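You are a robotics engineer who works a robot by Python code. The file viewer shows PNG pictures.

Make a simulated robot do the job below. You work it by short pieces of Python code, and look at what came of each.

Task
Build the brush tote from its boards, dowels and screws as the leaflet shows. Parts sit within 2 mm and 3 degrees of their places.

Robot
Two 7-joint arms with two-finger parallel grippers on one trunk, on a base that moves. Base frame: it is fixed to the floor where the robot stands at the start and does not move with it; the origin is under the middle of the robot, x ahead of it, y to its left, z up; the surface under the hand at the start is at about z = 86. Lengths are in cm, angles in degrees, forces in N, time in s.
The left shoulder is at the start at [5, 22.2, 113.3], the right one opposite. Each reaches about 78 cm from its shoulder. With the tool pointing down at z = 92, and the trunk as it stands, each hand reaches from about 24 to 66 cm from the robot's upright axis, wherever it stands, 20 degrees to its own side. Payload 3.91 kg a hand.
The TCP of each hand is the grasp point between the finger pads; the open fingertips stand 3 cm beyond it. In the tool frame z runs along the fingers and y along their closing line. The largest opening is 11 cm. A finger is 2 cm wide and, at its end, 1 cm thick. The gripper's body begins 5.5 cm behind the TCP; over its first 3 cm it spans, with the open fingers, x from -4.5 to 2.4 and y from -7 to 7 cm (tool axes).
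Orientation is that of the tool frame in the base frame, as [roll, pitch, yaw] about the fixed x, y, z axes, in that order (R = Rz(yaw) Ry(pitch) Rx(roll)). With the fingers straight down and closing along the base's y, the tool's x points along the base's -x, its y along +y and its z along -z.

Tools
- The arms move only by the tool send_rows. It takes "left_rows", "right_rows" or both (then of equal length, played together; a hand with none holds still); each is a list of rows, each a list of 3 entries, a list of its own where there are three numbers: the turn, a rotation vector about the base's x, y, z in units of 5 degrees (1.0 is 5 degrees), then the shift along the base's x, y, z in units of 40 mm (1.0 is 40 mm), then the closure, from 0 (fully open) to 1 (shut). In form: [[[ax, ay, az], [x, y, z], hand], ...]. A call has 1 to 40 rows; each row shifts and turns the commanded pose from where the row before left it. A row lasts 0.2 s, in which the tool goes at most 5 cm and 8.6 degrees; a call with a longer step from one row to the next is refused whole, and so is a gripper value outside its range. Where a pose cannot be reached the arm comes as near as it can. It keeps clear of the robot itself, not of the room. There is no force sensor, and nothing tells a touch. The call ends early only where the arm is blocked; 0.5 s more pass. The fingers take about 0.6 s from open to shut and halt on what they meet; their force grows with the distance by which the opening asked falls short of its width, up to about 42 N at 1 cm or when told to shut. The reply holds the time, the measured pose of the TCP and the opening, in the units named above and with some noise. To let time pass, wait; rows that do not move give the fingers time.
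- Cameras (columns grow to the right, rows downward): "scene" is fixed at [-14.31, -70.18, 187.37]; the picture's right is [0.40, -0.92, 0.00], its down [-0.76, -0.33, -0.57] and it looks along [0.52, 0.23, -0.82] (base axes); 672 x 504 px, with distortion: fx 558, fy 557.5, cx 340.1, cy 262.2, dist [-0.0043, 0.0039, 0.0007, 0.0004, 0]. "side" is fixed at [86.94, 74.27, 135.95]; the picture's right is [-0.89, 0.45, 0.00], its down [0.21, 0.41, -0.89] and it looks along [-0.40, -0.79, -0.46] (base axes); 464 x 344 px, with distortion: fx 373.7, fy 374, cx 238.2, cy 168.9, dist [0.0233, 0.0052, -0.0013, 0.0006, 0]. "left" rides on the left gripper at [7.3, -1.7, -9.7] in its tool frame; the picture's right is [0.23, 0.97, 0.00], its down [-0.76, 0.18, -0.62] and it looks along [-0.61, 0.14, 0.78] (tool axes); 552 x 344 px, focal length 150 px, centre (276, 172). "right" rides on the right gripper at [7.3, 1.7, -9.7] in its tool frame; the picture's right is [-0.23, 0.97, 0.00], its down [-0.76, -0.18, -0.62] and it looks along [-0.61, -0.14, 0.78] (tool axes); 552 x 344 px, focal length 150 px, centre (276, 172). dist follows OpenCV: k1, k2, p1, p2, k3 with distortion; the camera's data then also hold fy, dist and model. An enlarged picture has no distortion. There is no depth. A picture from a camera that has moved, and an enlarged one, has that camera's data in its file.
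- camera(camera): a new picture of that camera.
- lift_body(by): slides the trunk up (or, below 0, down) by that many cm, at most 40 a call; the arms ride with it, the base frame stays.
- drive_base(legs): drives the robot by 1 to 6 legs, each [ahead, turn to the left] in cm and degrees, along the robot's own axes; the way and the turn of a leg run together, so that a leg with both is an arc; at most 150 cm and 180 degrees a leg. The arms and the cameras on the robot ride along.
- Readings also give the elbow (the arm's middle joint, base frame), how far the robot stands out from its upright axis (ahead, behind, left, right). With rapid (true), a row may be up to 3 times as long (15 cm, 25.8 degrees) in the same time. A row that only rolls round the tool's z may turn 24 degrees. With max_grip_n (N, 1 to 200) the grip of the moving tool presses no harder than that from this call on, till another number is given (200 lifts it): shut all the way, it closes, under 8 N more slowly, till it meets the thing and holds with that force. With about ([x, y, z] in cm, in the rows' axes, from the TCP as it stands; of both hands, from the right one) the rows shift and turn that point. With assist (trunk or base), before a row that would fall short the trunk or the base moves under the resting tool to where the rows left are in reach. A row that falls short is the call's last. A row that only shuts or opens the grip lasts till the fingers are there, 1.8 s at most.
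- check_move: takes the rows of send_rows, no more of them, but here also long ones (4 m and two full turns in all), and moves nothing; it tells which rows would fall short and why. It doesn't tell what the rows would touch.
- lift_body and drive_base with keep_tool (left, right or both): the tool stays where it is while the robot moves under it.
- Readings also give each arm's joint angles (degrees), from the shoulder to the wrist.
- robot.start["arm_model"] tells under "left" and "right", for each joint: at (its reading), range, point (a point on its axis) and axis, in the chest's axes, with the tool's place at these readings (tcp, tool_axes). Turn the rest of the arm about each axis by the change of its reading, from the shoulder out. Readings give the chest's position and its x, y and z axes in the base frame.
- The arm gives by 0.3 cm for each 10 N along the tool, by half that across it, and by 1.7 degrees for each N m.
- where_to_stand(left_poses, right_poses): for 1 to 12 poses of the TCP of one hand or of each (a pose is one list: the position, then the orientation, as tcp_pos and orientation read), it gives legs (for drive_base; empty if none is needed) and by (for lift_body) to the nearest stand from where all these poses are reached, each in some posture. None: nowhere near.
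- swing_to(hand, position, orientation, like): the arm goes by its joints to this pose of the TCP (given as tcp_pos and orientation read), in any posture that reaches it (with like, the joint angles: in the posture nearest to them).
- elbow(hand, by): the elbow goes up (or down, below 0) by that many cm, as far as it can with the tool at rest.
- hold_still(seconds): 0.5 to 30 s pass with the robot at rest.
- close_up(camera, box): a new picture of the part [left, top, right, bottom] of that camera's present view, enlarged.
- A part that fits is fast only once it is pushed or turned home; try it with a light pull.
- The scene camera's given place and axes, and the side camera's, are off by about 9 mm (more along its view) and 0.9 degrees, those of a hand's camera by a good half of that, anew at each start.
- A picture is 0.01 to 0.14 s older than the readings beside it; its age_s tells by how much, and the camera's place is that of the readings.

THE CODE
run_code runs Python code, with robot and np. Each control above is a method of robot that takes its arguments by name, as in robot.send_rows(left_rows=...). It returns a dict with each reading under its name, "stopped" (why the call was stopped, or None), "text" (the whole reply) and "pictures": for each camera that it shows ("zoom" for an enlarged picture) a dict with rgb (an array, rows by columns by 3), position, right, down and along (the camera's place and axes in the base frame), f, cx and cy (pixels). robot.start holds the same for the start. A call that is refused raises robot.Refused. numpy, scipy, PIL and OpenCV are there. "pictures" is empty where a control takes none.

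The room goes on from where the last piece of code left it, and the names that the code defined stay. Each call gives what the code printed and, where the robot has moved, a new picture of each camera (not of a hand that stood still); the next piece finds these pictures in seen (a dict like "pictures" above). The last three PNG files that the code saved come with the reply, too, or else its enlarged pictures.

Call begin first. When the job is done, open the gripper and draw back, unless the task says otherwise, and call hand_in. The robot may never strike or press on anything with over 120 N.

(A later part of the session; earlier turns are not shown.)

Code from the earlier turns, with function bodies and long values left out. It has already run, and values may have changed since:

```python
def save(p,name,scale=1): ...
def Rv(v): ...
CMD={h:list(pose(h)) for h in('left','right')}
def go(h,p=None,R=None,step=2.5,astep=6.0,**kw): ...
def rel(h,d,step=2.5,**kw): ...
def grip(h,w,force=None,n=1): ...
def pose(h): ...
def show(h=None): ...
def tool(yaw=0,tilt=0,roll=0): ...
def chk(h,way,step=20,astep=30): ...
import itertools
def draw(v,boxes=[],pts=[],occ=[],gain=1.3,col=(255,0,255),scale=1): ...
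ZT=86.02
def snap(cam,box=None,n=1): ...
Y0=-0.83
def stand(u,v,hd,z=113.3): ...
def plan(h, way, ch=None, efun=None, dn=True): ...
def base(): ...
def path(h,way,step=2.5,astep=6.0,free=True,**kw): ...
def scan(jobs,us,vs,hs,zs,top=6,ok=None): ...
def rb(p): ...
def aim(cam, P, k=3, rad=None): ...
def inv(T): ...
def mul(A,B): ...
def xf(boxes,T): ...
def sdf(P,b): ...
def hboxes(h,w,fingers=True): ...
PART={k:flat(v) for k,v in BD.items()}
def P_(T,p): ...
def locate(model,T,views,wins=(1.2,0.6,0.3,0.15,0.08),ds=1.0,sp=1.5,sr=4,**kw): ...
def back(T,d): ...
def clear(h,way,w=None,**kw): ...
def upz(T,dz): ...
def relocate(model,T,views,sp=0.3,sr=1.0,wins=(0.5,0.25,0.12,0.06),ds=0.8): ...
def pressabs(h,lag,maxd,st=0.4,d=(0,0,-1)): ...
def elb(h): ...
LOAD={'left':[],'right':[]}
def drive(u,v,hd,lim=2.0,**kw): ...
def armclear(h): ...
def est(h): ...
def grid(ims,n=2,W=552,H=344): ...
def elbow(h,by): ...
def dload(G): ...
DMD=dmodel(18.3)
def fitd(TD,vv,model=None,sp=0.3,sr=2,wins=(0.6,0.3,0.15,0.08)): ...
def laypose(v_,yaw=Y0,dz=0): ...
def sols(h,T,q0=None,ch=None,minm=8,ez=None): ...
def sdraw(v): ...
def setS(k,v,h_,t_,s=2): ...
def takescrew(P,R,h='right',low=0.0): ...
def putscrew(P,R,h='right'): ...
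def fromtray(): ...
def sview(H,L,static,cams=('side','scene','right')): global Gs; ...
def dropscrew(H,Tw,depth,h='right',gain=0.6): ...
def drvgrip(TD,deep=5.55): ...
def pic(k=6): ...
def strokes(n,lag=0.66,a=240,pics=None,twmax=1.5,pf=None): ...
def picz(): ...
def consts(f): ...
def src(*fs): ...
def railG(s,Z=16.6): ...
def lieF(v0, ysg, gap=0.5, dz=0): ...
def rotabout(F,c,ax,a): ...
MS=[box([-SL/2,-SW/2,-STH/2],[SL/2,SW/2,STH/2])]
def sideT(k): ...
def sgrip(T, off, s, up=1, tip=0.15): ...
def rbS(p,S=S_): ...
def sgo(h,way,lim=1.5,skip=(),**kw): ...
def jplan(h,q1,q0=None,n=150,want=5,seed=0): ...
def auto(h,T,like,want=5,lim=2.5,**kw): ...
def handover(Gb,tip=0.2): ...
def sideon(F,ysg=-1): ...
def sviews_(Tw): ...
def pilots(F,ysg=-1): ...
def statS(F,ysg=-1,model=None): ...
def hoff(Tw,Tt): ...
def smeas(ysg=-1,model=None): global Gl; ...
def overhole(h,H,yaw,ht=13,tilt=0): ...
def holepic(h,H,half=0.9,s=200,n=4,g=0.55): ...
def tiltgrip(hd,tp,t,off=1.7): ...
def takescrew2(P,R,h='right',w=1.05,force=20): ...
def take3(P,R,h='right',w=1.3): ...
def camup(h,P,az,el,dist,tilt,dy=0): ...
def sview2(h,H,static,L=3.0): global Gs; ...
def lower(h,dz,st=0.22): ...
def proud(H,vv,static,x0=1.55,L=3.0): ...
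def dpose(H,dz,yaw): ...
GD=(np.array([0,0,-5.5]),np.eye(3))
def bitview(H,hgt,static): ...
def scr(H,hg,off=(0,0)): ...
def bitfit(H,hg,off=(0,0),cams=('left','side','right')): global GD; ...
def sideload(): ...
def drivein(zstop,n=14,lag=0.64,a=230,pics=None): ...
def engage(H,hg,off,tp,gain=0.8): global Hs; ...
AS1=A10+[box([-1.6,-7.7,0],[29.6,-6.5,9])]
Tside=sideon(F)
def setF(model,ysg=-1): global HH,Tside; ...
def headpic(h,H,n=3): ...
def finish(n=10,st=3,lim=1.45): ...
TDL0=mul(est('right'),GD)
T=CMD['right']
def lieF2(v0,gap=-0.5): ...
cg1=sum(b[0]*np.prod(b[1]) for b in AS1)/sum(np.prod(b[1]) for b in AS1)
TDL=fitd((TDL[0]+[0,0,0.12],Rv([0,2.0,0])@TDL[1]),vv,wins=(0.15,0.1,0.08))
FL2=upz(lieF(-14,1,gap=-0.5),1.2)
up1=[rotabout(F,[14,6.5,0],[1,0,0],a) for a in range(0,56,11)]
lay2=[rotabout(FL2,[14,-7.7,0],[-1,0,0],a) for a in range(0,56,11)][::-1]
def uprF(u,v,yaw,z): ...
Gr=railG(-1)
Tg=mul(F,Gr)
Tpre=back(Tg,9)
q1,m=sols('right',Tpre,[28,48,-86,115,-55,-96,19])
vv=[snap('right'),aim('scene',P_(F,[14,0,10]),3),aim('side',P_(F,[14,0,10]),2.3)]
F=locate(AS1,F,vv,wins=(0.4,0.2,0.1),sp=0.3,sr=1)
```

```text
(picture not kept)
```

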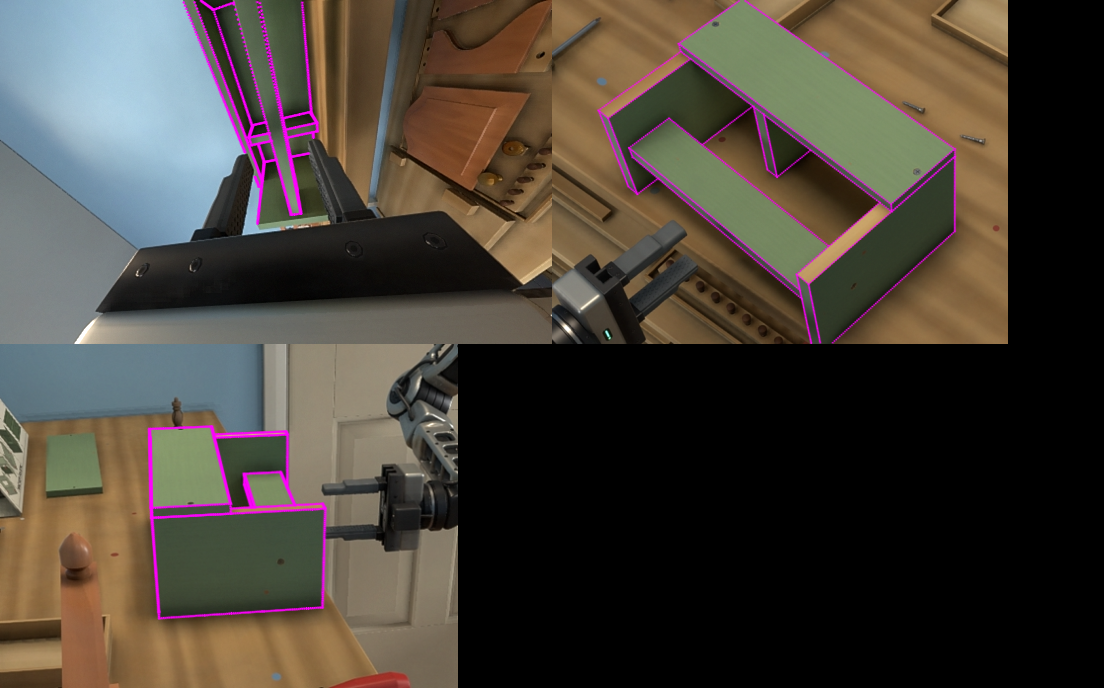

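```python
Tg=mul(F,Gr); print(clear('right',[Tg],skip=('base',)))
go('right',*back(Tg,3),step=1.5); go('right',*Tg,step=0.8); show('right')
print(grip('right',2.2,n=2),grip('right',0,force=200,n=3)); show('right')
del PART['base']; LOAD['right']=xf(AS1,inv(Gr))
up1=[rotabout(F,[14,6.5,0],[1,0,0],a) for a in range(0,61,5)]
w_=[mul(T,Gr) for T in up1]; Fu=uprF(51,-14,Y0,2.5); rest=[upz(w_[-1],2.5),mul(Fu,Gr)]
print(chk('right',w_+rest,10,20)[:100], clear('right',rest,load=LOAD['right']))
path('right',w_[1:3],step=0.8,astep=2,free=False,tol=1.2); show('right')
path('right',w_[3:8],step=1,astep=2.5,free=False,tol=1.2); show('right'); print(armclear('right'))
path('right',w_[8:],step=1,astep=2.5,free=False,tol=1.2); show('right')
go('right',*rest[0],step=0.8,free=False,tol=1.2); show('right')
go('right',*rest[1],step=1.2,astep=3,free=False,tol=1.2); show('right')
Fn=mul(pose('right'),inv(Gr))
vv=[snap('right'),aim('scene',P_(Fn,[14,0,10]),3),aim('side',P_(Fn,[14,0,10]),2.3)]
Ft=relocate(AS1,Fn,vv,sp=0.2,sr=1.0,wins=(0.4,0.2,0.1))
save(grid([draw(v,xf(AS1,Ft)) for v in vv]),'a.png')
```

```text
near right {'table': 1.3}
1.3208564449959646
right [ 42.42 -12.38  92.54] err [0.05 0.03 0.02] [-0.1  0.2 -0.3] w 5.12 q [ 28  40 -69  98 -50 -82  15]
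2.16 1.57
right [ 42.4  -12.38  92.5 ] err [ 0.04  0.04 -0.02] [ 0.   0.1 -0.3] w 1.57 q [ 28  40 -69  98 -50 -82  15]
every row is in reach 1.8027401840290125
right [ 43.64 -12.58  95.24] err [-0.08 -0.02 -0.06] [-0.  -0.3 -0.2] w 1.57 q [ 31  43 -64 106 -35 -80   5]
right [ 49.18 -13.18 100.81] err [ 0.14 -0.03 -0.06] [-0.2  0.3 -0.1] w 1.57 q [ 46  44 -52 104  10 -82 -19]
(np.float64(20.4), 'table')
right [ 56.17 -13.99 103.7 ] err [-0.03 -0.07  0.05] [-0.2  0.3  0.2] w 1.57 q [ 64  34 -47  71  37 -88 -44]
right [ 56.2  -14.05 106.14] err [ 0.01 -0.13 -0.01] [ 0.2  0.4 -0.1] w 1.57 q [ 67  34 -46  71  38 -90 -44]
right [ 51.   -13.6  105.07] err [-0.    0.05 -0.05] [ 0.1 -0.2  0. ] w 1.57 q [  73   28  -43   55   53 -109  -56]
 fit [-0.001  0.04   0.004  0.413 -0.041  0.044] n 617 med 0.023 sd [0.01 0.01 0.01 0.04 0.04 0.02]
at 2953 s; pictures: scene, right, side, t.png, a.png
```

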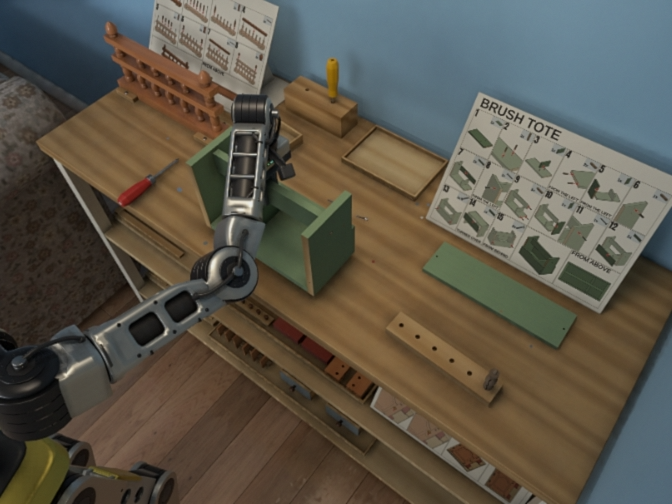

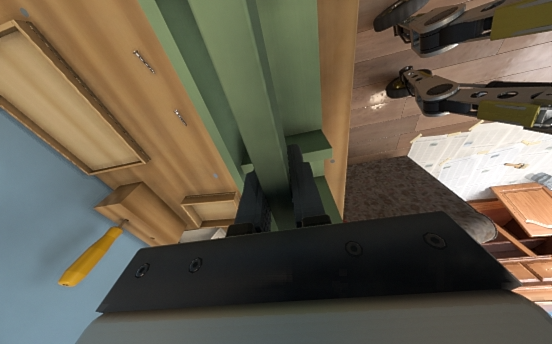

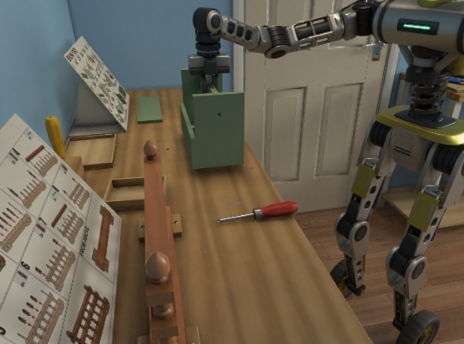

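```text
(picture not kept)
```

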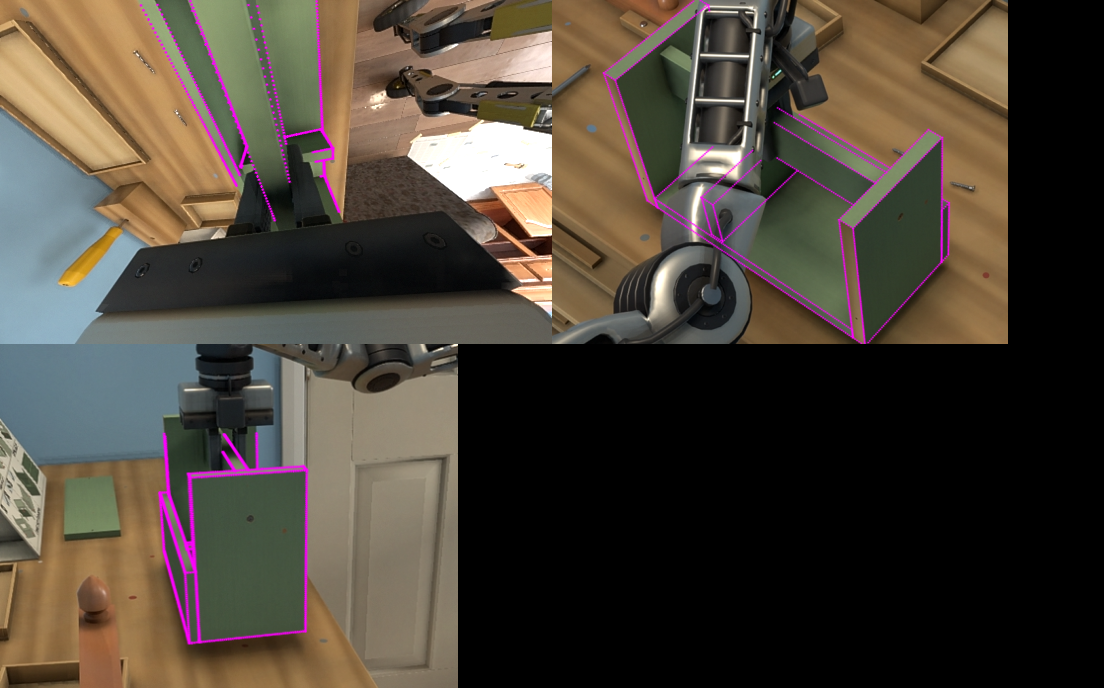

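```python
print(elb('right')); elbow('right',12); show('right')
T0=CMD['right']; w_=[(T0[0],T0[1]@Rv([0,0,a])) for a in range(20,181,20)]
print(chk('right',w_,10,20)[:300]); print(clear('right',w_,load=LOAD['right']))
E=elb('right'); Wp=T0[0]-19*T0[1][:,2]; seg=np.array([Wp+(E-Wp)*t for t in np.linspace(0.2,1,20)])
print([round(float(min(sdf(seg,b).min() for b in xf(hboxes('right',1.6)[3:5],T))),1) for T in w_])
```

```text
[ 26.968 -27.485 115.89 ]
elbow [ 26.5 -28.9 127.6] [ 105.   32. -118.   54.  112.  -82.  -53.] (np.float64(32.5), 'table')
right [ 50.98 -13.65 105.04] err [0. 0. 0.] [0. 0. 0.] w 1.57 q [ 105   32 -118   54  112  -82  -53]
every row is in reach
2.36056148471166
[3.7, 3.7, 3.7, 3.8, 4.4, 5.2, 6.0, 7.0, 7.9]
at 2955 s; pictures: scene, side
```

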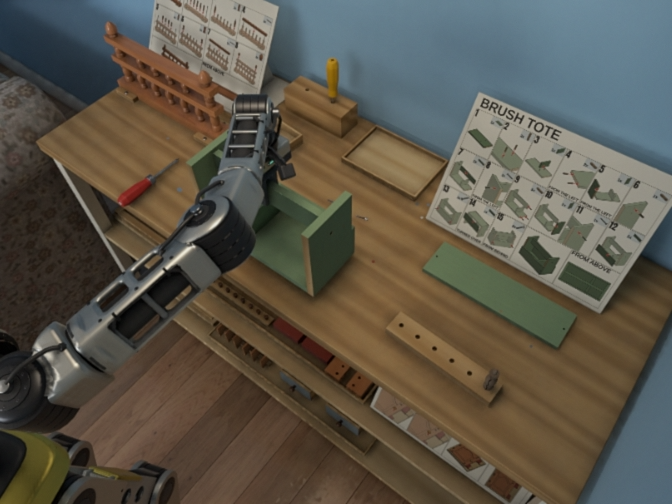

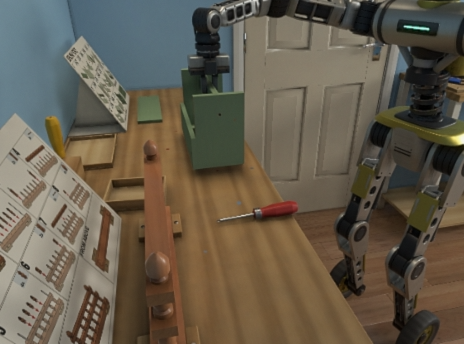

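```python
for k in range(3):
    path('right',w_[3*k:3*k+3],astep=5,free=False,tol=1.2); show('right'); print(elb('right'))
Fn=mul(pose('right'),inv(Gr)); print(Fn)
Fu2=uprF(51,-13.3,Y0+180,0); Tdn=mul(Fu2,Gr)
go('right',*upz(Tdn,0.5),step=0.8,free=False,tol=1.2); show('right')
log=pressabs('right',0.2,1.0,st=0.15); show('right')
Fu2=mul(pose('right'),inv(Gr)); print(Fu2[0])
grip('right',2.2,n=2); grip('right',4.5); LOAD['right']=[]
rel('right',[0,0,7],step=1.2); show('right')
Fu2=uprF(*P_(Fu2,[14,0,0])[:2],Y0+180,0)
vv=[snap('right'),aim('scene',P_(Fu2,[14,0,10]),3),aim('side',P_(Fu2,[14,0,10]),2.3)]
Fu2=locate(AS1,Fu2,vv,wins=(0.4,0.2,0.1),sp=0.3,sr=1); PART['base']=xf(AS1,Fu2)
save(grid([draw(v,xf(AS1,Fu2)) for v in vv]),'a.png')
```

```text
right [ 51.05 -13.61 105.03] err [ 0.06  0.03 -0.01] [-0.2  0.2  0.5] w 1.57 q [ 105   32 -121   54  114  -80    6]
[ 26.696 -28.753 128.13 ]
right [ 50.91 -13.78 105.11] err [-0.07 -0.13  0.07] [-0.6  0.2  0. ] w 1.57 q [ 106   31 -123   54  115  -80   67]
[ 26.692 -28.826 128.71 ]
right [ 50.89 -13.73 105.2 ] err [-0.09 -0.08  0.16] [-0.2  0.6  0.2] w 1.57 q [ 105   32 -120   53  114  -82  126]
[ 26.762 -28.636 127.92 ]
(array([50.806,  0.562, 88.552]), array([[-0.01 ,  1.   ,  0.014],
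       [-1.   , -0.011,  0.003],
       [ 0.003, -0.014,  1.   ]]))
right [ 50.96 -13.65 103.14] err [-0.03 -0.    0.02] [-0.2  0.6  0.2] w 1.57 q [ 103   32 -120   54  113  -79  127]
 (adv,lag) 0.14,0.03 0.31,0.01 0.44,0.03 0.62,0.00 0.62,0.15 0.64,0.28
right [ 50.76 -13.74 102.5 ] err [-0.24 -0.09  0.28] [0.2 0.2 0.4] w 1.57 q [ 102   32 -120   54  113  -78  127]
[50.8    0.668 85.95 ]
right [ 50.78 -13.78 109.26] err [-0.13 -0.08  0.02] [0.  0.2 0.1] w 4.46 q [ 108   31 -119   52  114  -86  126]
 fit [0.13  0.056 0.267] n 565 med 0.033 sd [0.01 0.01 0.03]
at 2972 s; pictures: scene, right, side, t.png, a.png
```

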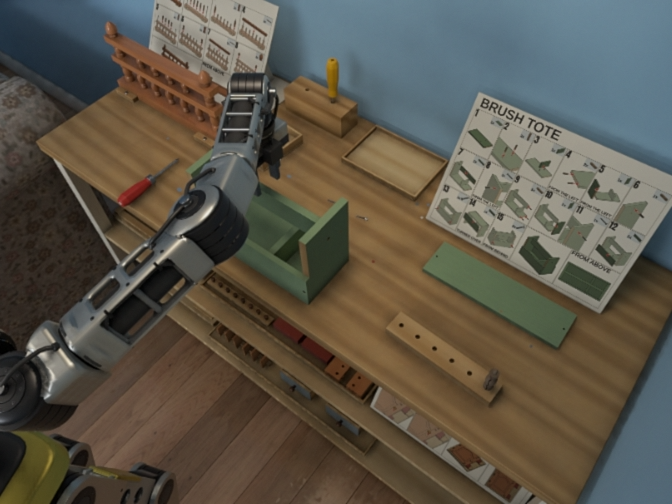

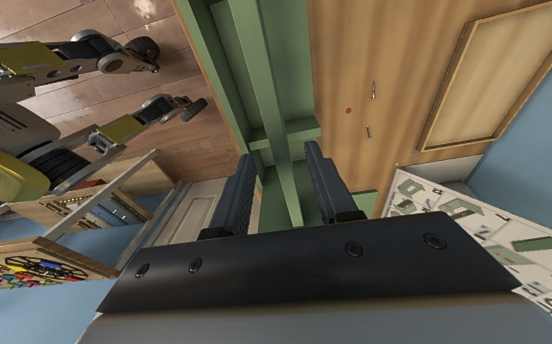

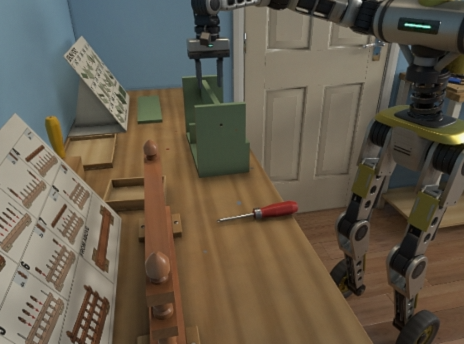

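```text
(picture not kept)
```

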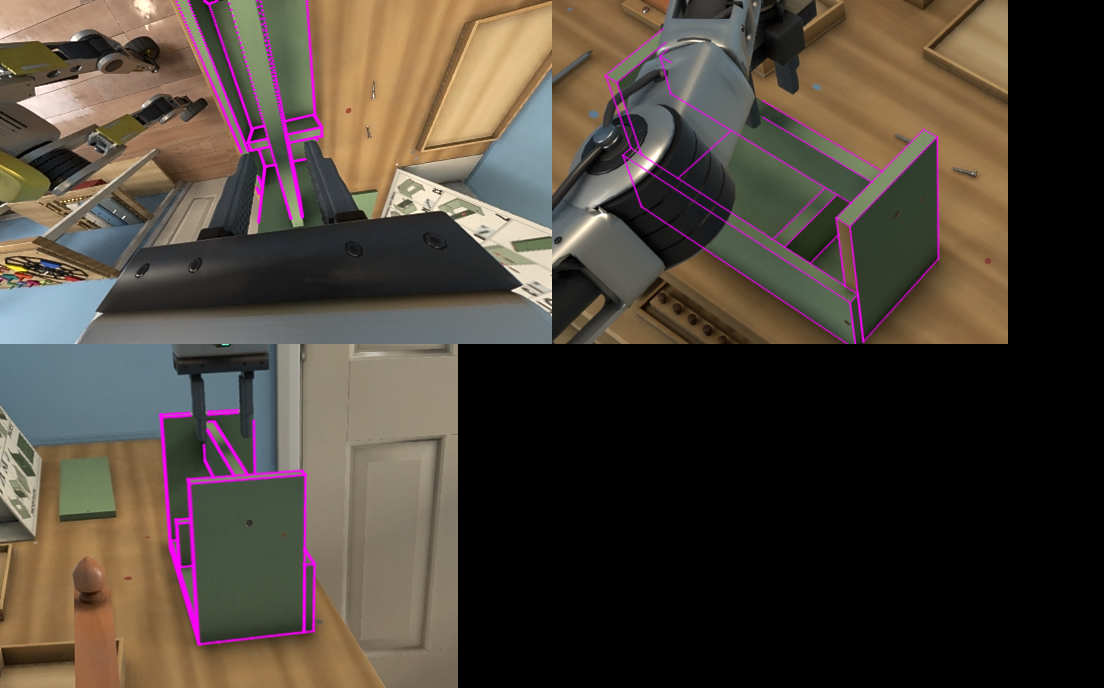

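```python
Gr=railG(1); Tg=mul(Fu2,Gr); T0=CMD['right']
path('right',[(T0[0],T0[1]@Rv([0,0,-a])) for a in (45,90,135)]+[upz(Tg,6.5)],astep=8); show('right')
go('right',*Tg,step=1); show('right')
print(grip('right',2.2,n=2),grip('right',0,force=200,n=3)); show('right')
del PART['base']; LOAD['right']=xf(AS1,inv(Gr))
lay2=[rotabout(FL2,[14,-7.7,0],[-1,0,0],a) for a in range(0,56,5)][::-1]; w_=[mul(T,Gr) for T in lay2]
go('right',*upz(Tg,3),step=0.8,free=False,tol=1.2); show('right')
print(chk('right',[upz(w_[0],2.5)]+w_+[back(w_[-1],8)],10,20)[:200], clear('right',[CMD['right'],upz(w_[0],2.5)],load=LOAD['right']))
```

```text
right [ 50.76 -13.58 109.12] err [-0.04  0.02  0.  ] [ 0.2 -0.1  0.2] w 4.46 q [ 104   33 -108   53  105  -89  -52]
right [ 50.76 -13.37 102.79] err [-0.05  0.19  0.13] [ 0.2 -0.2  0. ] w 4.46 q [  99   34 -110   55  105  -82  -51]
2.17 1.57
right [ 50.79 -13.38 102.81] err [-0.02  0.18  0.15] [ 0.2 -0.1  0. ] w 1.57 q [  99   34 -110   55  105  -82  -52]
right [ 50.74 -13.72 105.6 ] err [-0.08 -0.1  -0.02] [-0.2  0.   0.2] w 1.57 q [ 102   34 -109   55  105  -86  -51]
every row is in reach 1.8863224259326685
at 2983 s; pictures: scene, right, side
```

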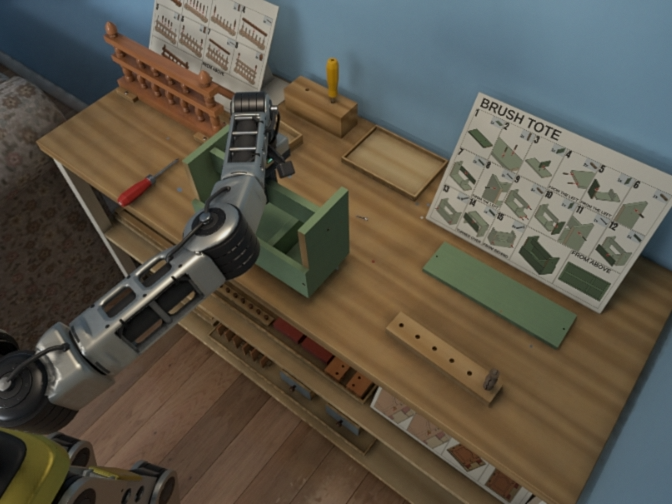

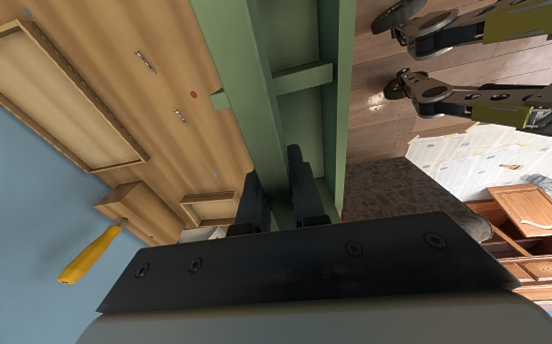

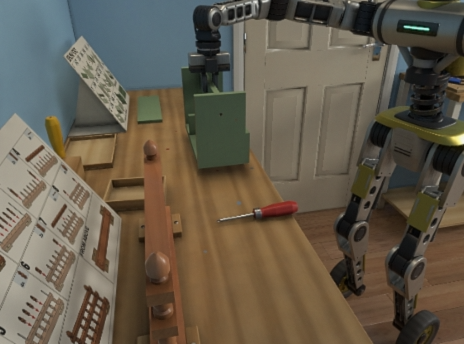

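```python
go('right',*upz(w_[0],2.5),step=1.2,astep=3,free=False,tol=1.2); show('right')
go('right',*upz(w_[0],0.6),step=0.8,free=False,tol=1.2); go('right',*upz(w_[0],0.0),step=0.3,free=False,tol=1.2); show('right')
path('right',w_[1:6],step=1,astep=2.5,free=False,tol=1.2); show('right'); print(armclear('right'))
path('right',w_[6:-1],step=1,astep=2.5,free=False,tol=1.2); show('right'); print(armclear('right'))
go('right',*w_[-1],step=0.5,astep=1.3,free=False,tol=1.2); show('right')
grip('right',2.0,n=3); grip('right',2.6,n=3)
F=FL2; vv=[snap('right'),aim('scene',P_(F,[14,0,10]),3),aim('side',P_(F,[14,0,10]),2.3)]
save(grid([draw(v,xf(AS1,F)) for v in vv]),'a.png')
```

```text
right [ 54.77 -14.53 106.63] err [-0.09  0.06  0.1 ] [ 0.1  0.2 -0.3] w 1.57 q [ 107   45 -116   82   72  -60  -25]
right [ 54.7  -14.49 104.05] err [-0.16  0.1   0.02] [ 0.1 -0.  -0.4] w 1.57 q [ 104   45 -117   82   70  -57  -23]
right [ 47.52 -14.4  101.11] err [-0.03  0.09  0.12] [ 0.1  0.5 -0.3] w 1.57 q [  99   53 -123  112   20  -68   18]
(np.float64(20.3), 'table')
right [ 42.29 -14.37  95.26] err [0.07 0.04 0.12] [-0.1  0.1 -0.1] w 1.57 q [  73   46 -124  109  -23  -93   37]
(np.float64(13.2), 'table')
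right [ 41.5  -14.32  93.86] err [0.02 0.08 0.14] [ 0.   0.4 -0.2] w 1.57 q [  67   45 -121  105  -30  -96   38]
at 2998 s; pictures: scene, right, side, t.png, a.png
```

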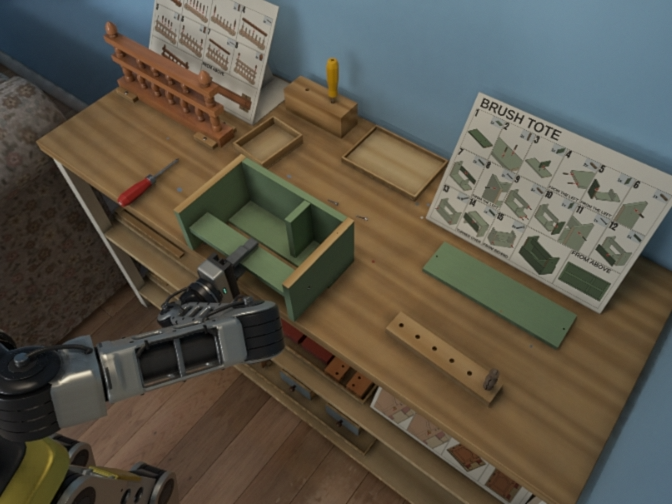

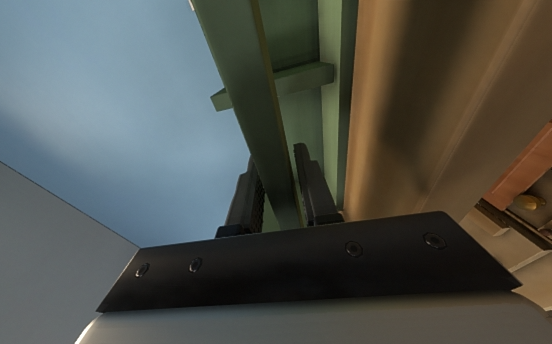

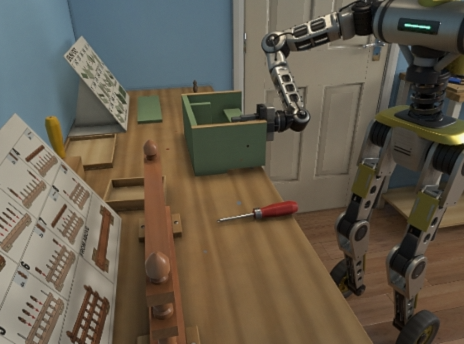

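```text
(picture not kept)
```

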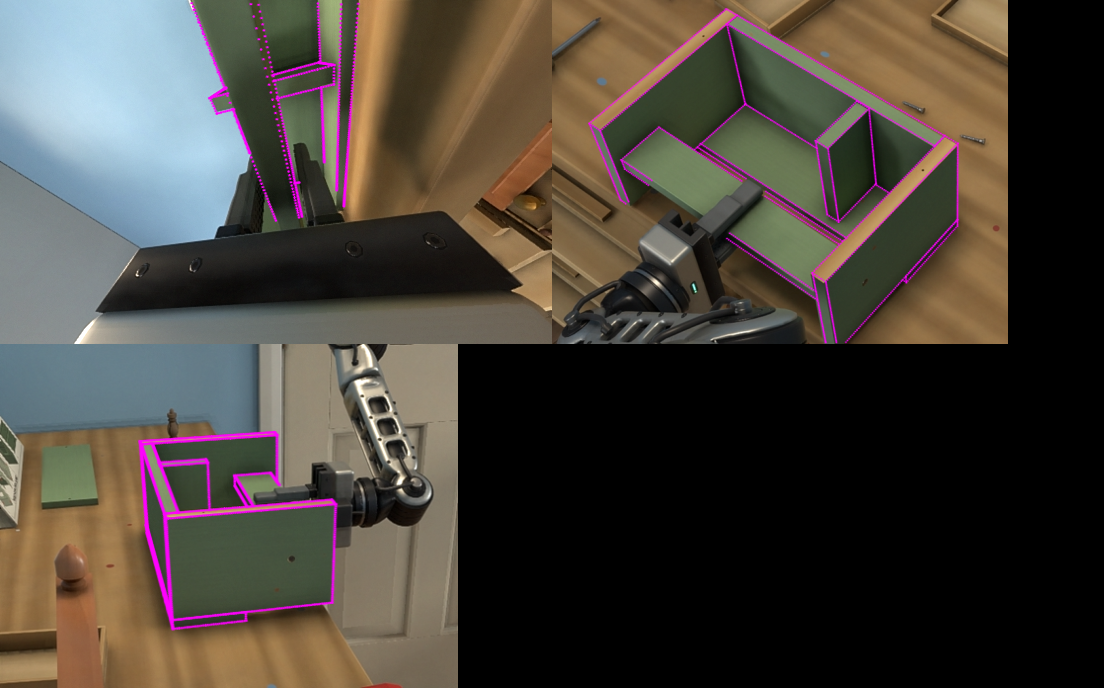

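```python
grip('right',4.5); LOAD['right']=[]; PART['base']=xf(AS1,F)
go('right',*back(CMD['right'],9),step=1.5); show('right')
vv=[snap('right'),aim('scene',P_(F,[14,0,10]),3),aim('side',P_(F,[14,0,10]),2.3)]
F=locate(AS1,F,vv,wins=(0.4,0.2,0.1,0.06),sp=0.3,sr=1); setF(AS1,1); print(F,Tside)
T0=CMD['right']; sgo('right',[(T0[0]+[0,-2,8],Rv([0,8,0])@T0[1]),(T0[0]+[7,-6,20],Rv([0,15,0])@T0[1])],lim=1.2)
auto('right',(rb([42,-20,122]),tool(base()[2]+40,6,180)),[130,40,-115,90,-60,100,0],want=6)
Tp=sgrip(sideT('side2'),3.2,1)
print(clear('right',[Tp],w=10.3,skip=('side2','table')))
r=scan([('right',[upz(Tp,20),Tp])],(3,6),(-50,-45,-40,-35,-30),(0,10,20,30),(121.7,),top=8)
```

```text
right [ 32.47 -14.06  93.74] err [-0.01  0.17  0.02] [ 0.   0.1 -0.2] w 4.55 q [  48   48 -108  117  -45 -106   26]
 fit [-0.056 -0.028 -0.451] n 838 med 0.034 sd [0.01 0.01 0.03]
(array([58.349, -0.382, 93.72 ]), array([[-0.022,  0.   , -1.   ],
       [-1.   ,  0.   ,  0.022],
       [ 0.   ,  1.   ,  0.   ]])) (array([ 53.537, -14.278, 100.82 ]), array([[ 0.022, -1.   ,  0.   ],
       [ 1.   ,  0.022,  0.   ],
       [-0.   ,  0.   ,  1.   ]]))
right [ 39.36 -20.19 113.89] err [-0.1   0.04  0.14] [-0.1  0.1 -0.2] w 4.55 q [ 71  77 -78 140   7 -84  -1]
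plan [[137.0, 45.0, -115.0, 102.0, -58.0, 88.0, 10.0]] clear 10.6 margin 27
to [ 137.   45. -115.  102.  -58.   88.   10.] margin 27 clear 10.6
right [ 32.08  -9.45 122.12] err [0.06 0.   0.1 ] [ 0.1  0.3 -0.1] w 4.55 q [ 142   43 -122  101  -55   85    8]
near right {'leaf': 0.4}
0.4223716250066225
29.2 (6, -40, 10, 121.7) [(29.2, [109, 28, -118, 52, -65, 86, -60])]
28.6 (6, -45, 20, 121.7) [(28.6, [111, 41, -115, 66, -71, 86, -48])]
28.5 (6, -45, 10, 121.7) [(28.5, [107, 21, -116, 48, -65, 86, -56])]
28.4 (3, -50, 30, 121.7) [(28.4, [113, 47, -119, 65, -71, 87, -46])]
28.3 (3, -50, 20, 121.7) [(28.3, [107, 27, -118, 47, -65, 87, -53])]
28.3 (6, -40, 20, 121.7) [(28.3, [114, 47, -119, 68, -71, 86, -53])]
28.1 (6, -50, 20, 121.7) [(28.1, [108, 34, -112, 62, -71, 87, -45])]
27.4 (3, -30, 30, 121.7) [(27.4, [106, 8, 99, 66, 71, 86, -131])]
at 3015 s; pictures: scene, right, side, t.png
```

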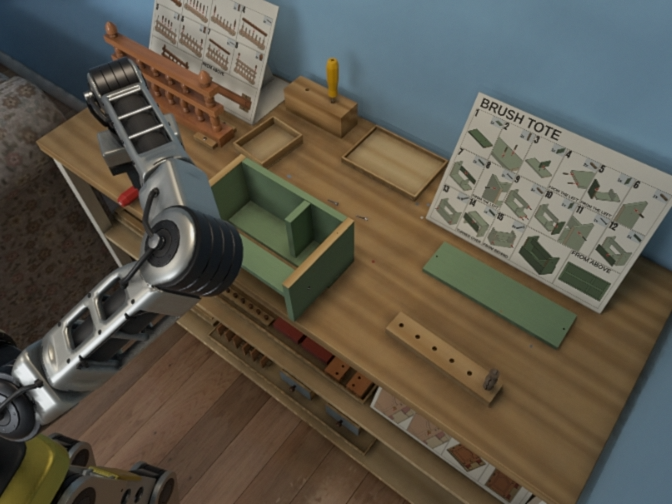

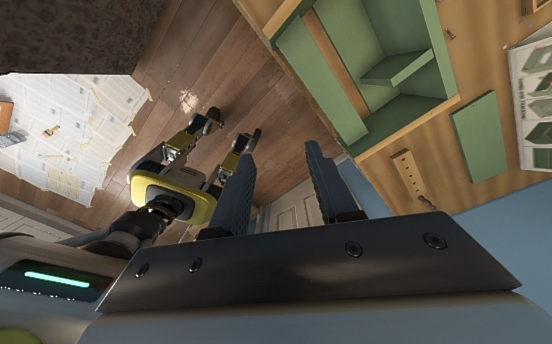

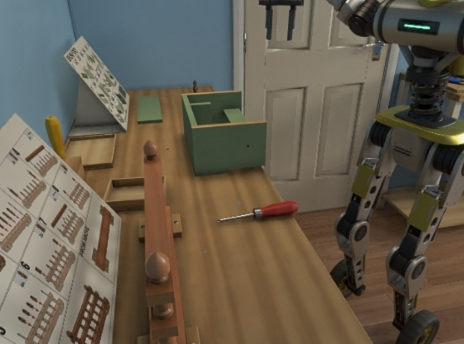

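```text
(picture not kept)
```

```python
print(plan('right',[upz(Tp,20),Tp],stand(5.5,-37,18,121.7)))
drive(5.5,-37,18); show(); grip('right',10.4)
sgo('right',[upz(Tp,24),upz(Tp,8)]); print(armclear('right'))
TS=sideT('side2')
vv=[snap('right'),aim('scene',P_(TS,[12,-3,0.6]),5),aim('side',P_(TS,[0,-3,3]),6)]
TS=locate(MS,TS,vv[:2],wins=(0.3,0.15,0.08),sp=0.2,sr=0.5)
L_=[np.array([75.6+0.0144*(v_+58),v_,ZT]) for v_ in (-40,-45,-50,-55,-60,-65)]
save(grid([draw(v,xf(MS,TS),pts=L_) for v in vv]),'a.png')
```

```text
(28.3, array([ 112.,   46., -118.,   64.,  -71.,   87.,  -58.]), array([ 43., -69., 129.]))
base [  5.2 -37.2  17.6] ([[0.0, 102.0], [-38.0, 0.0], [0.0, -103.0]], np.float64(15.4), 'rwall')
left [ 28.33   1.56 124.02] err [0. 0. 0.] [0. 0. 0.] w 4.02 q [ 154   67 -122  114  -61  102   45]
right [ 51.27 -43.8  121.97] err [0. 0. 0.] [0. 0. 0.] w 4.55 q [ 142   43 -122  102  -55   85    8]
right [ 68.53 -56.02  97.08] err [ 0.   -0.02 -0.05] [-0.1  0.1 -0. ] w 10.42 q [ 100   44 -122   63  -72   71  -57]
(np.float64(8.1), 'leafc')
 fit [-0.007  0.025  0.034] n 88 med 0.015 sd [0.01 0.02 0.07]
at 3031 s; pictures: scene, right, left, side, t.png, a.png
```

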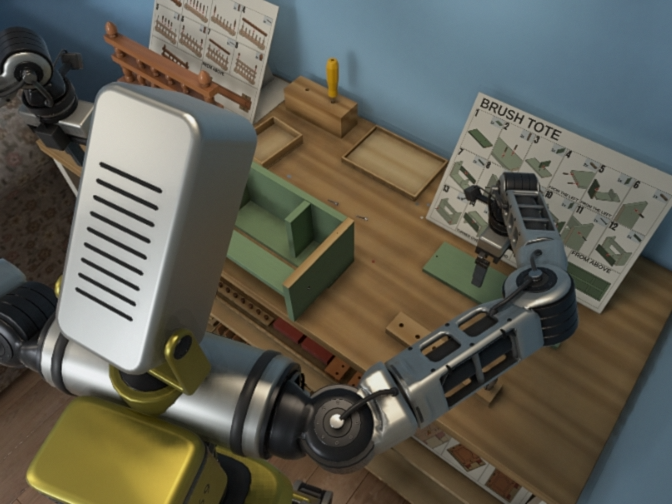

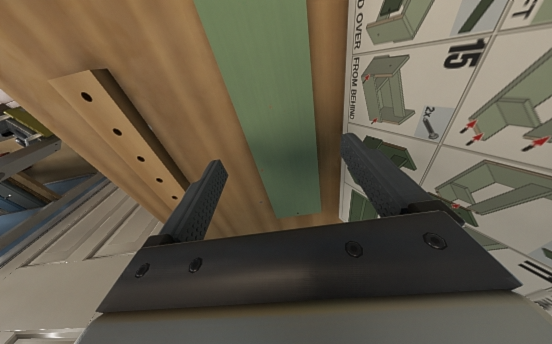

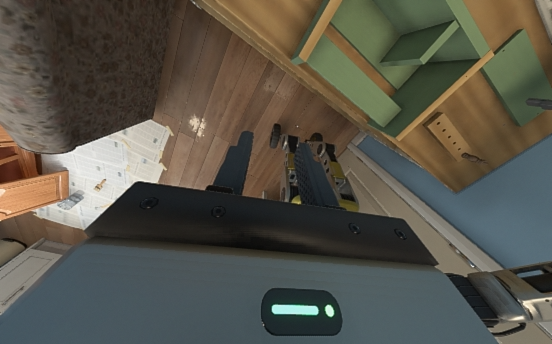

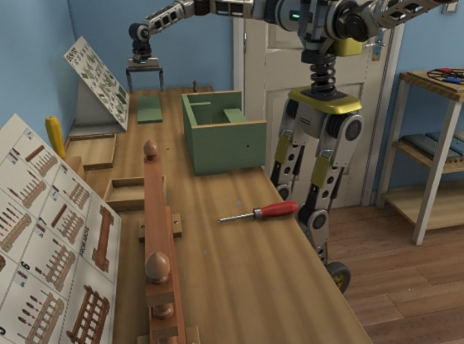

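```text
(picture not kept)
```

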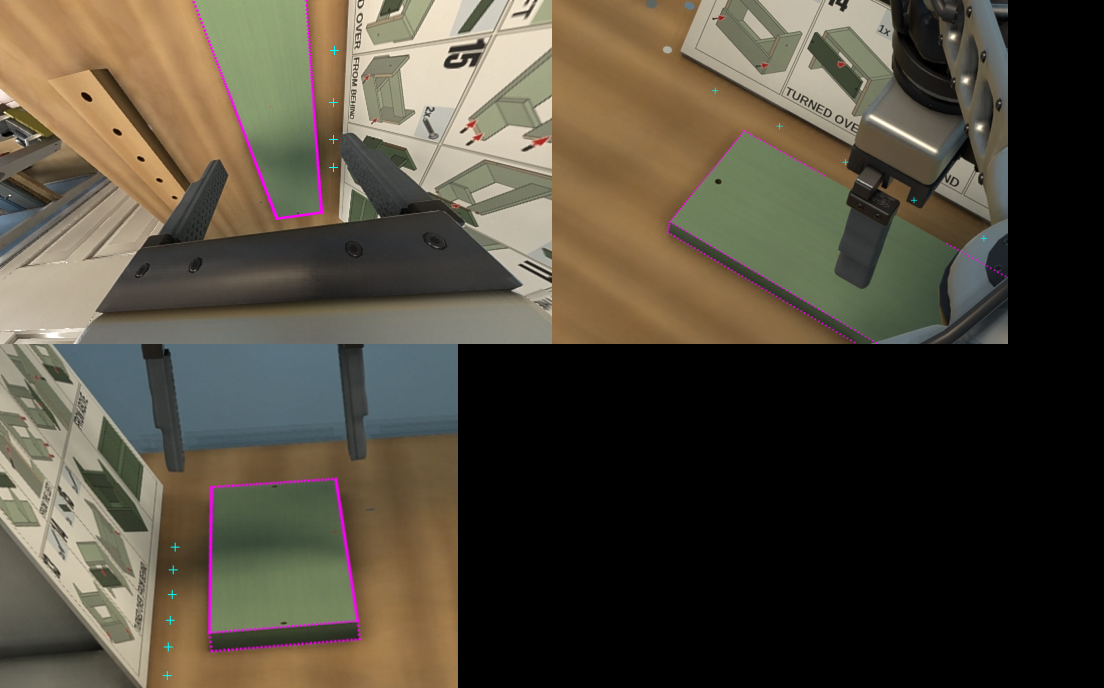

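```python
Tp=sgrip(TS,3.2,1,tip=0.12); del PART['side2']
go('right',*upz(Tp,2),step=1.5); go('right',*upz(Tp,0.45),step=0.6); show('right')
log=pressabs('right',0.25,1.0,st=0.2); print('tips above bench',P_(pose('right'),[0,0,3])[2]-ZT)
rel('right',[0,0,log[-1][1]+0.03],step=0.3,free=False); show('right')
print(grip('right',0,force=200,n=3)); show('right')
Gb=mul(inv(est('right')),TS); LOAD['right']=xf(MS,Gb)
rel('right',[-0.5,0,3],step=0.8,free=False); show('right')
Tw=mul(est('right'),Gb); vv=[snap('right'),aim('side',Tw[0],5)]
save(grid([draw(v,xf(MS,Tw)) for v in vv]),'a.png')
```

```text
right [ 68.44 -55.98  89.7 ] err [-0.06 -0.02  0.09] [-0.2  0.  -0.2] w 10.42 q [  89   40 -122   56  -71   63  -59]
 (adv,lag) 0.17,0.12 0.47,0.02 0.64,0.05 0.74,0.15 0.74,0.35
tips above bench -0.05999543073986047
right [ 68.49 -55.86  88.96] err [-0.    0.1  -0.03] [-0.2  0.  -0.1] w 10.44 q [  88   40 -122   55  -71   62  -60]
8.96
right [ 68.46 -55.86  88.96] err [-0.04  0.11 -0.03] [-0.2  0.  -0.1] w 8.96 q [  88   40 -122   56  -71   62  -60]
right [ 67.9  -55.95  92.08] err [-0.1   0.01  0.09] [-0.1  0.  -0.2] w 8.96 q [  94   43 -122   62  -73   66  -57]
at 3038 s; pictures: scene, right, side, t.png, a.png
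```

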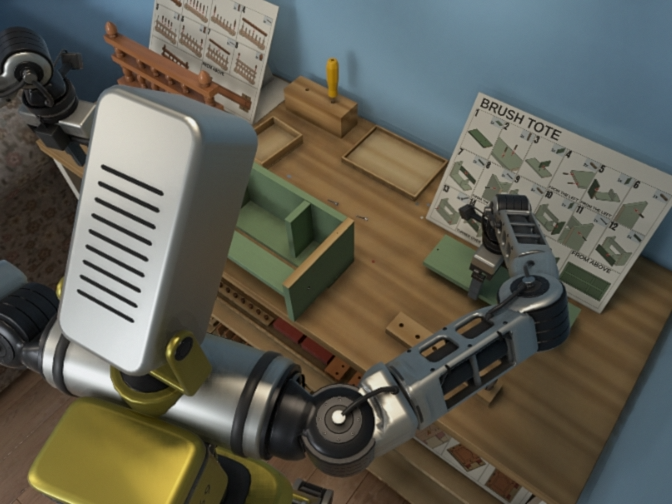

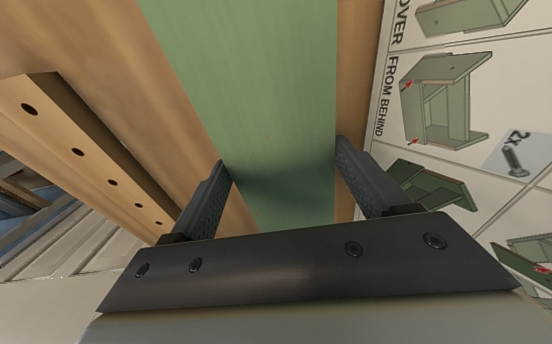

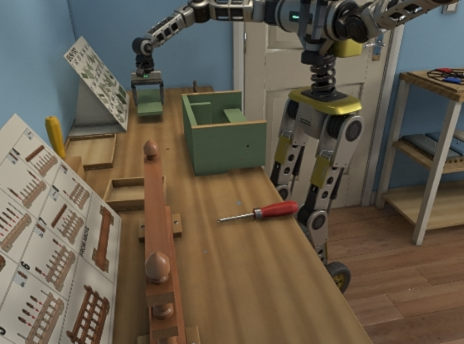

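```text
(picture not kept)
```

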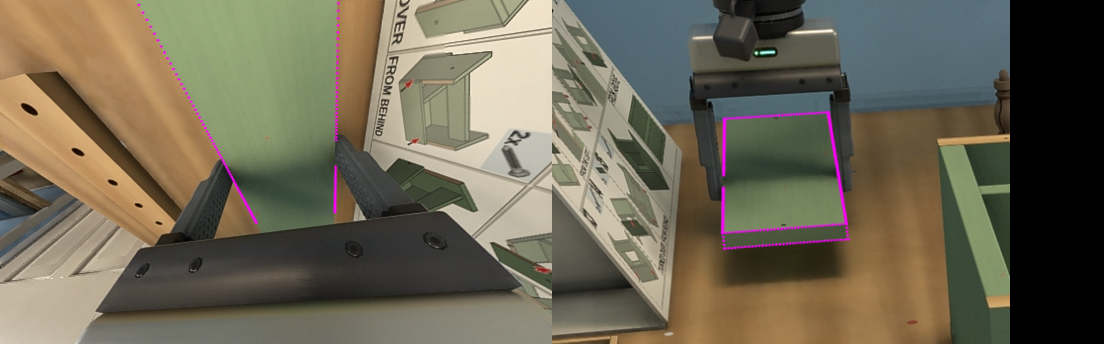

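```python
T0=CMD['right']; hd=base()[2]
sgo('right',[(T0[0]+[-3,0,16],T0[1]),(rb([47,-16,120]),tool(hd+85,0,180))],step=2)
drive(4.8,-19.4,0); hd=base()[2]
Th=(rb([48,-3,129]),tool(hd+90,90,180))
sgo('right',[(rb([50,-10,125]),tool(hd+90,30,180)),Th],step=2,astep=5)
Tw=mul(est('right'),Gb); PART['held']=xf(MS,Tw)
v0_=aim('side',P_(Tw,[-14.8,0,-0.6]),6)
Tl=sgrip(Tw,0,1,-1,tip=0.2); grip('left',11)
auto('left',back(Tl,11),[87,47,-82,80,-7,58,-83],want=4)
vv=[v0_,snap('left'),aim('left',P_(Tw,[-14.8,0,-0.6]),3),aim('scene',Tw[0],2.5)]
save(grid([draw(v,xf(MS,Tw)) for v in vv]),'a.png')
```

```text
right [ 54.74 -38.31 120.19] err [-0.09 -0.07  0.16] [ 0.  -0.2  0.2] w 8.96 q [ 125   32 -109   85  -61   93  -36]
base [  4.6 -19.8   0.6] ([[0.0, 74.0], [18.0, 0.0], [0.0, -91.0]], np.float64(13.8), 'rack')
right [ 52.73 -22.15 128.75] err [ 0.06  0.08 -0.15] [ 0.1 -0.   0.1] w 8.96 q [ 85  43 -70  93 -20  44 -67]
plan [[88.0, 57.0, -81.0, 90.0, -6.0, 57.0, -81.0]] clear 9.3 margin 54
to [ 88.  57. -81.  90.  -6.  57. -81.] margin 54 clear 9.3
left [ 52.6   -6.08 125.74] err [0.03 0.08 0.07] [ 0.1  0.  -0. ] w 10.99 q [ 92  57 -86  90  -3  57 -83]
at 3066 s; pictures: scene, right, left, side, t.png, a.png
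```

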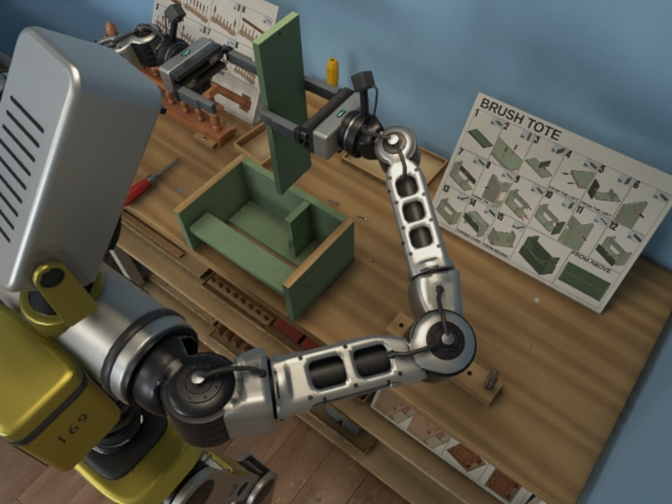

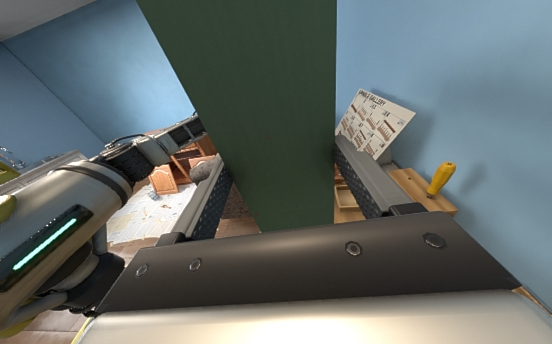

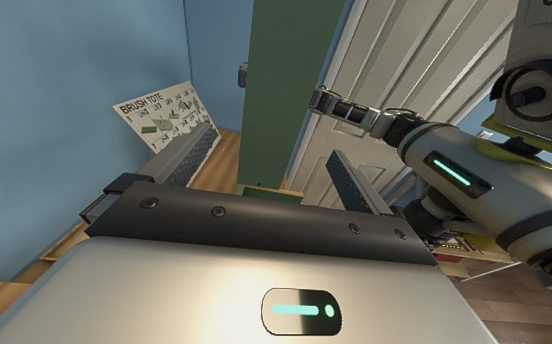

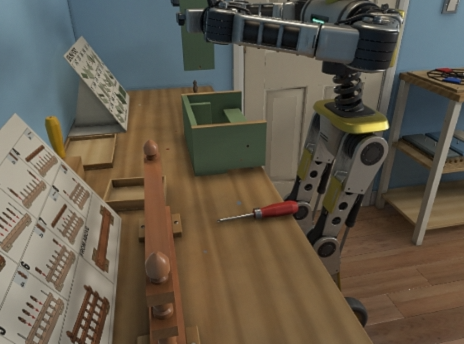

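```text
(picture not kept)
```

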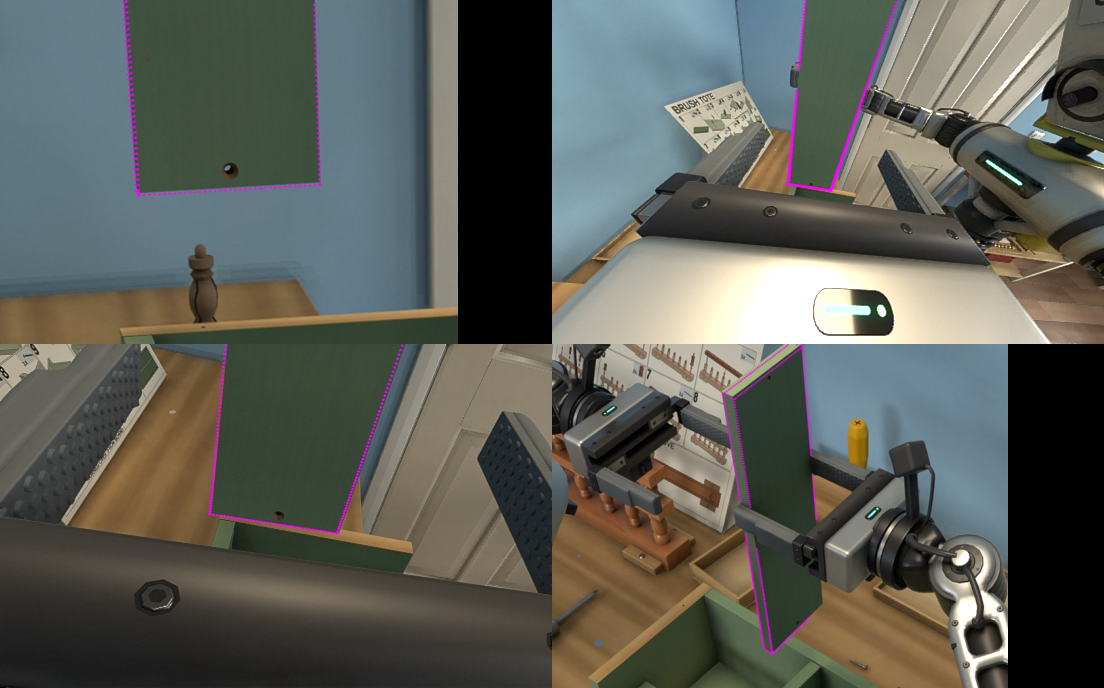

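```python
Tw,ims=handover(Gb)
ims+=[draw(aim('scene',Tw[0],6))]
save(grid(ims),'a.png')
```

```text
left [ 52.69 -17.28 125.53] err [-0.02 -0.05 -0.03] [-0.1 -0.2  0.1] w 10.99 q [ 92  44 -87  94  -4  41 -83]
9.64 8.96
left [ 52.63 -17.33 125.56] err [-0.08 -0.11 -0.  ] [-0.1 -0.2 -0. ] w 8.96 q [ 92  44 -87  94  -4  41 -83]
right [ 52.77 -22.15 128.78] err [ 0.09  0.07 -0.12] [-0.1  0.1  0. ] w 8.96 q [ 85  43 -70  92 -21  44 -66]
at 3071 s; pictures: scene, right, left, side, t.png, a.png
```

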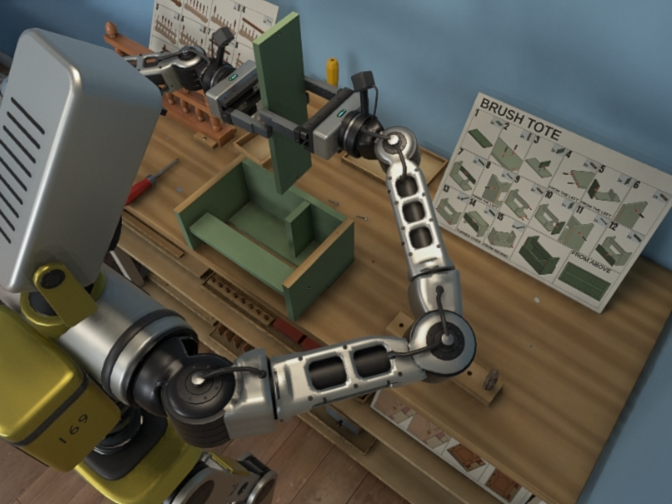

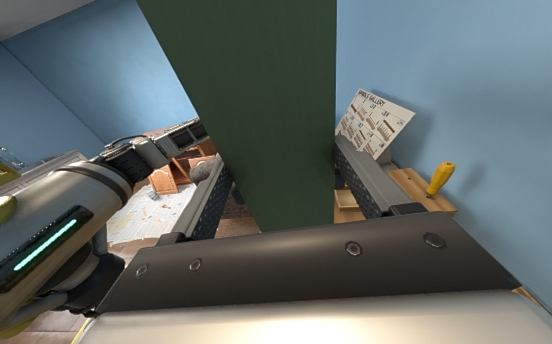

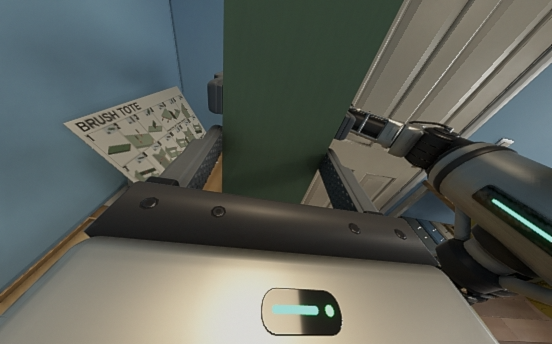

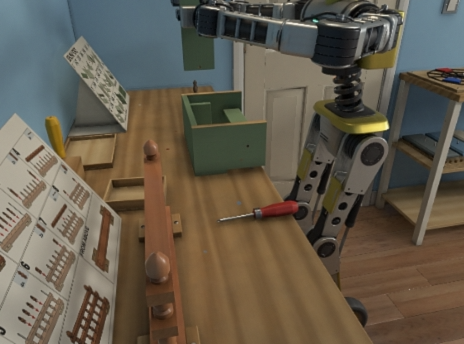

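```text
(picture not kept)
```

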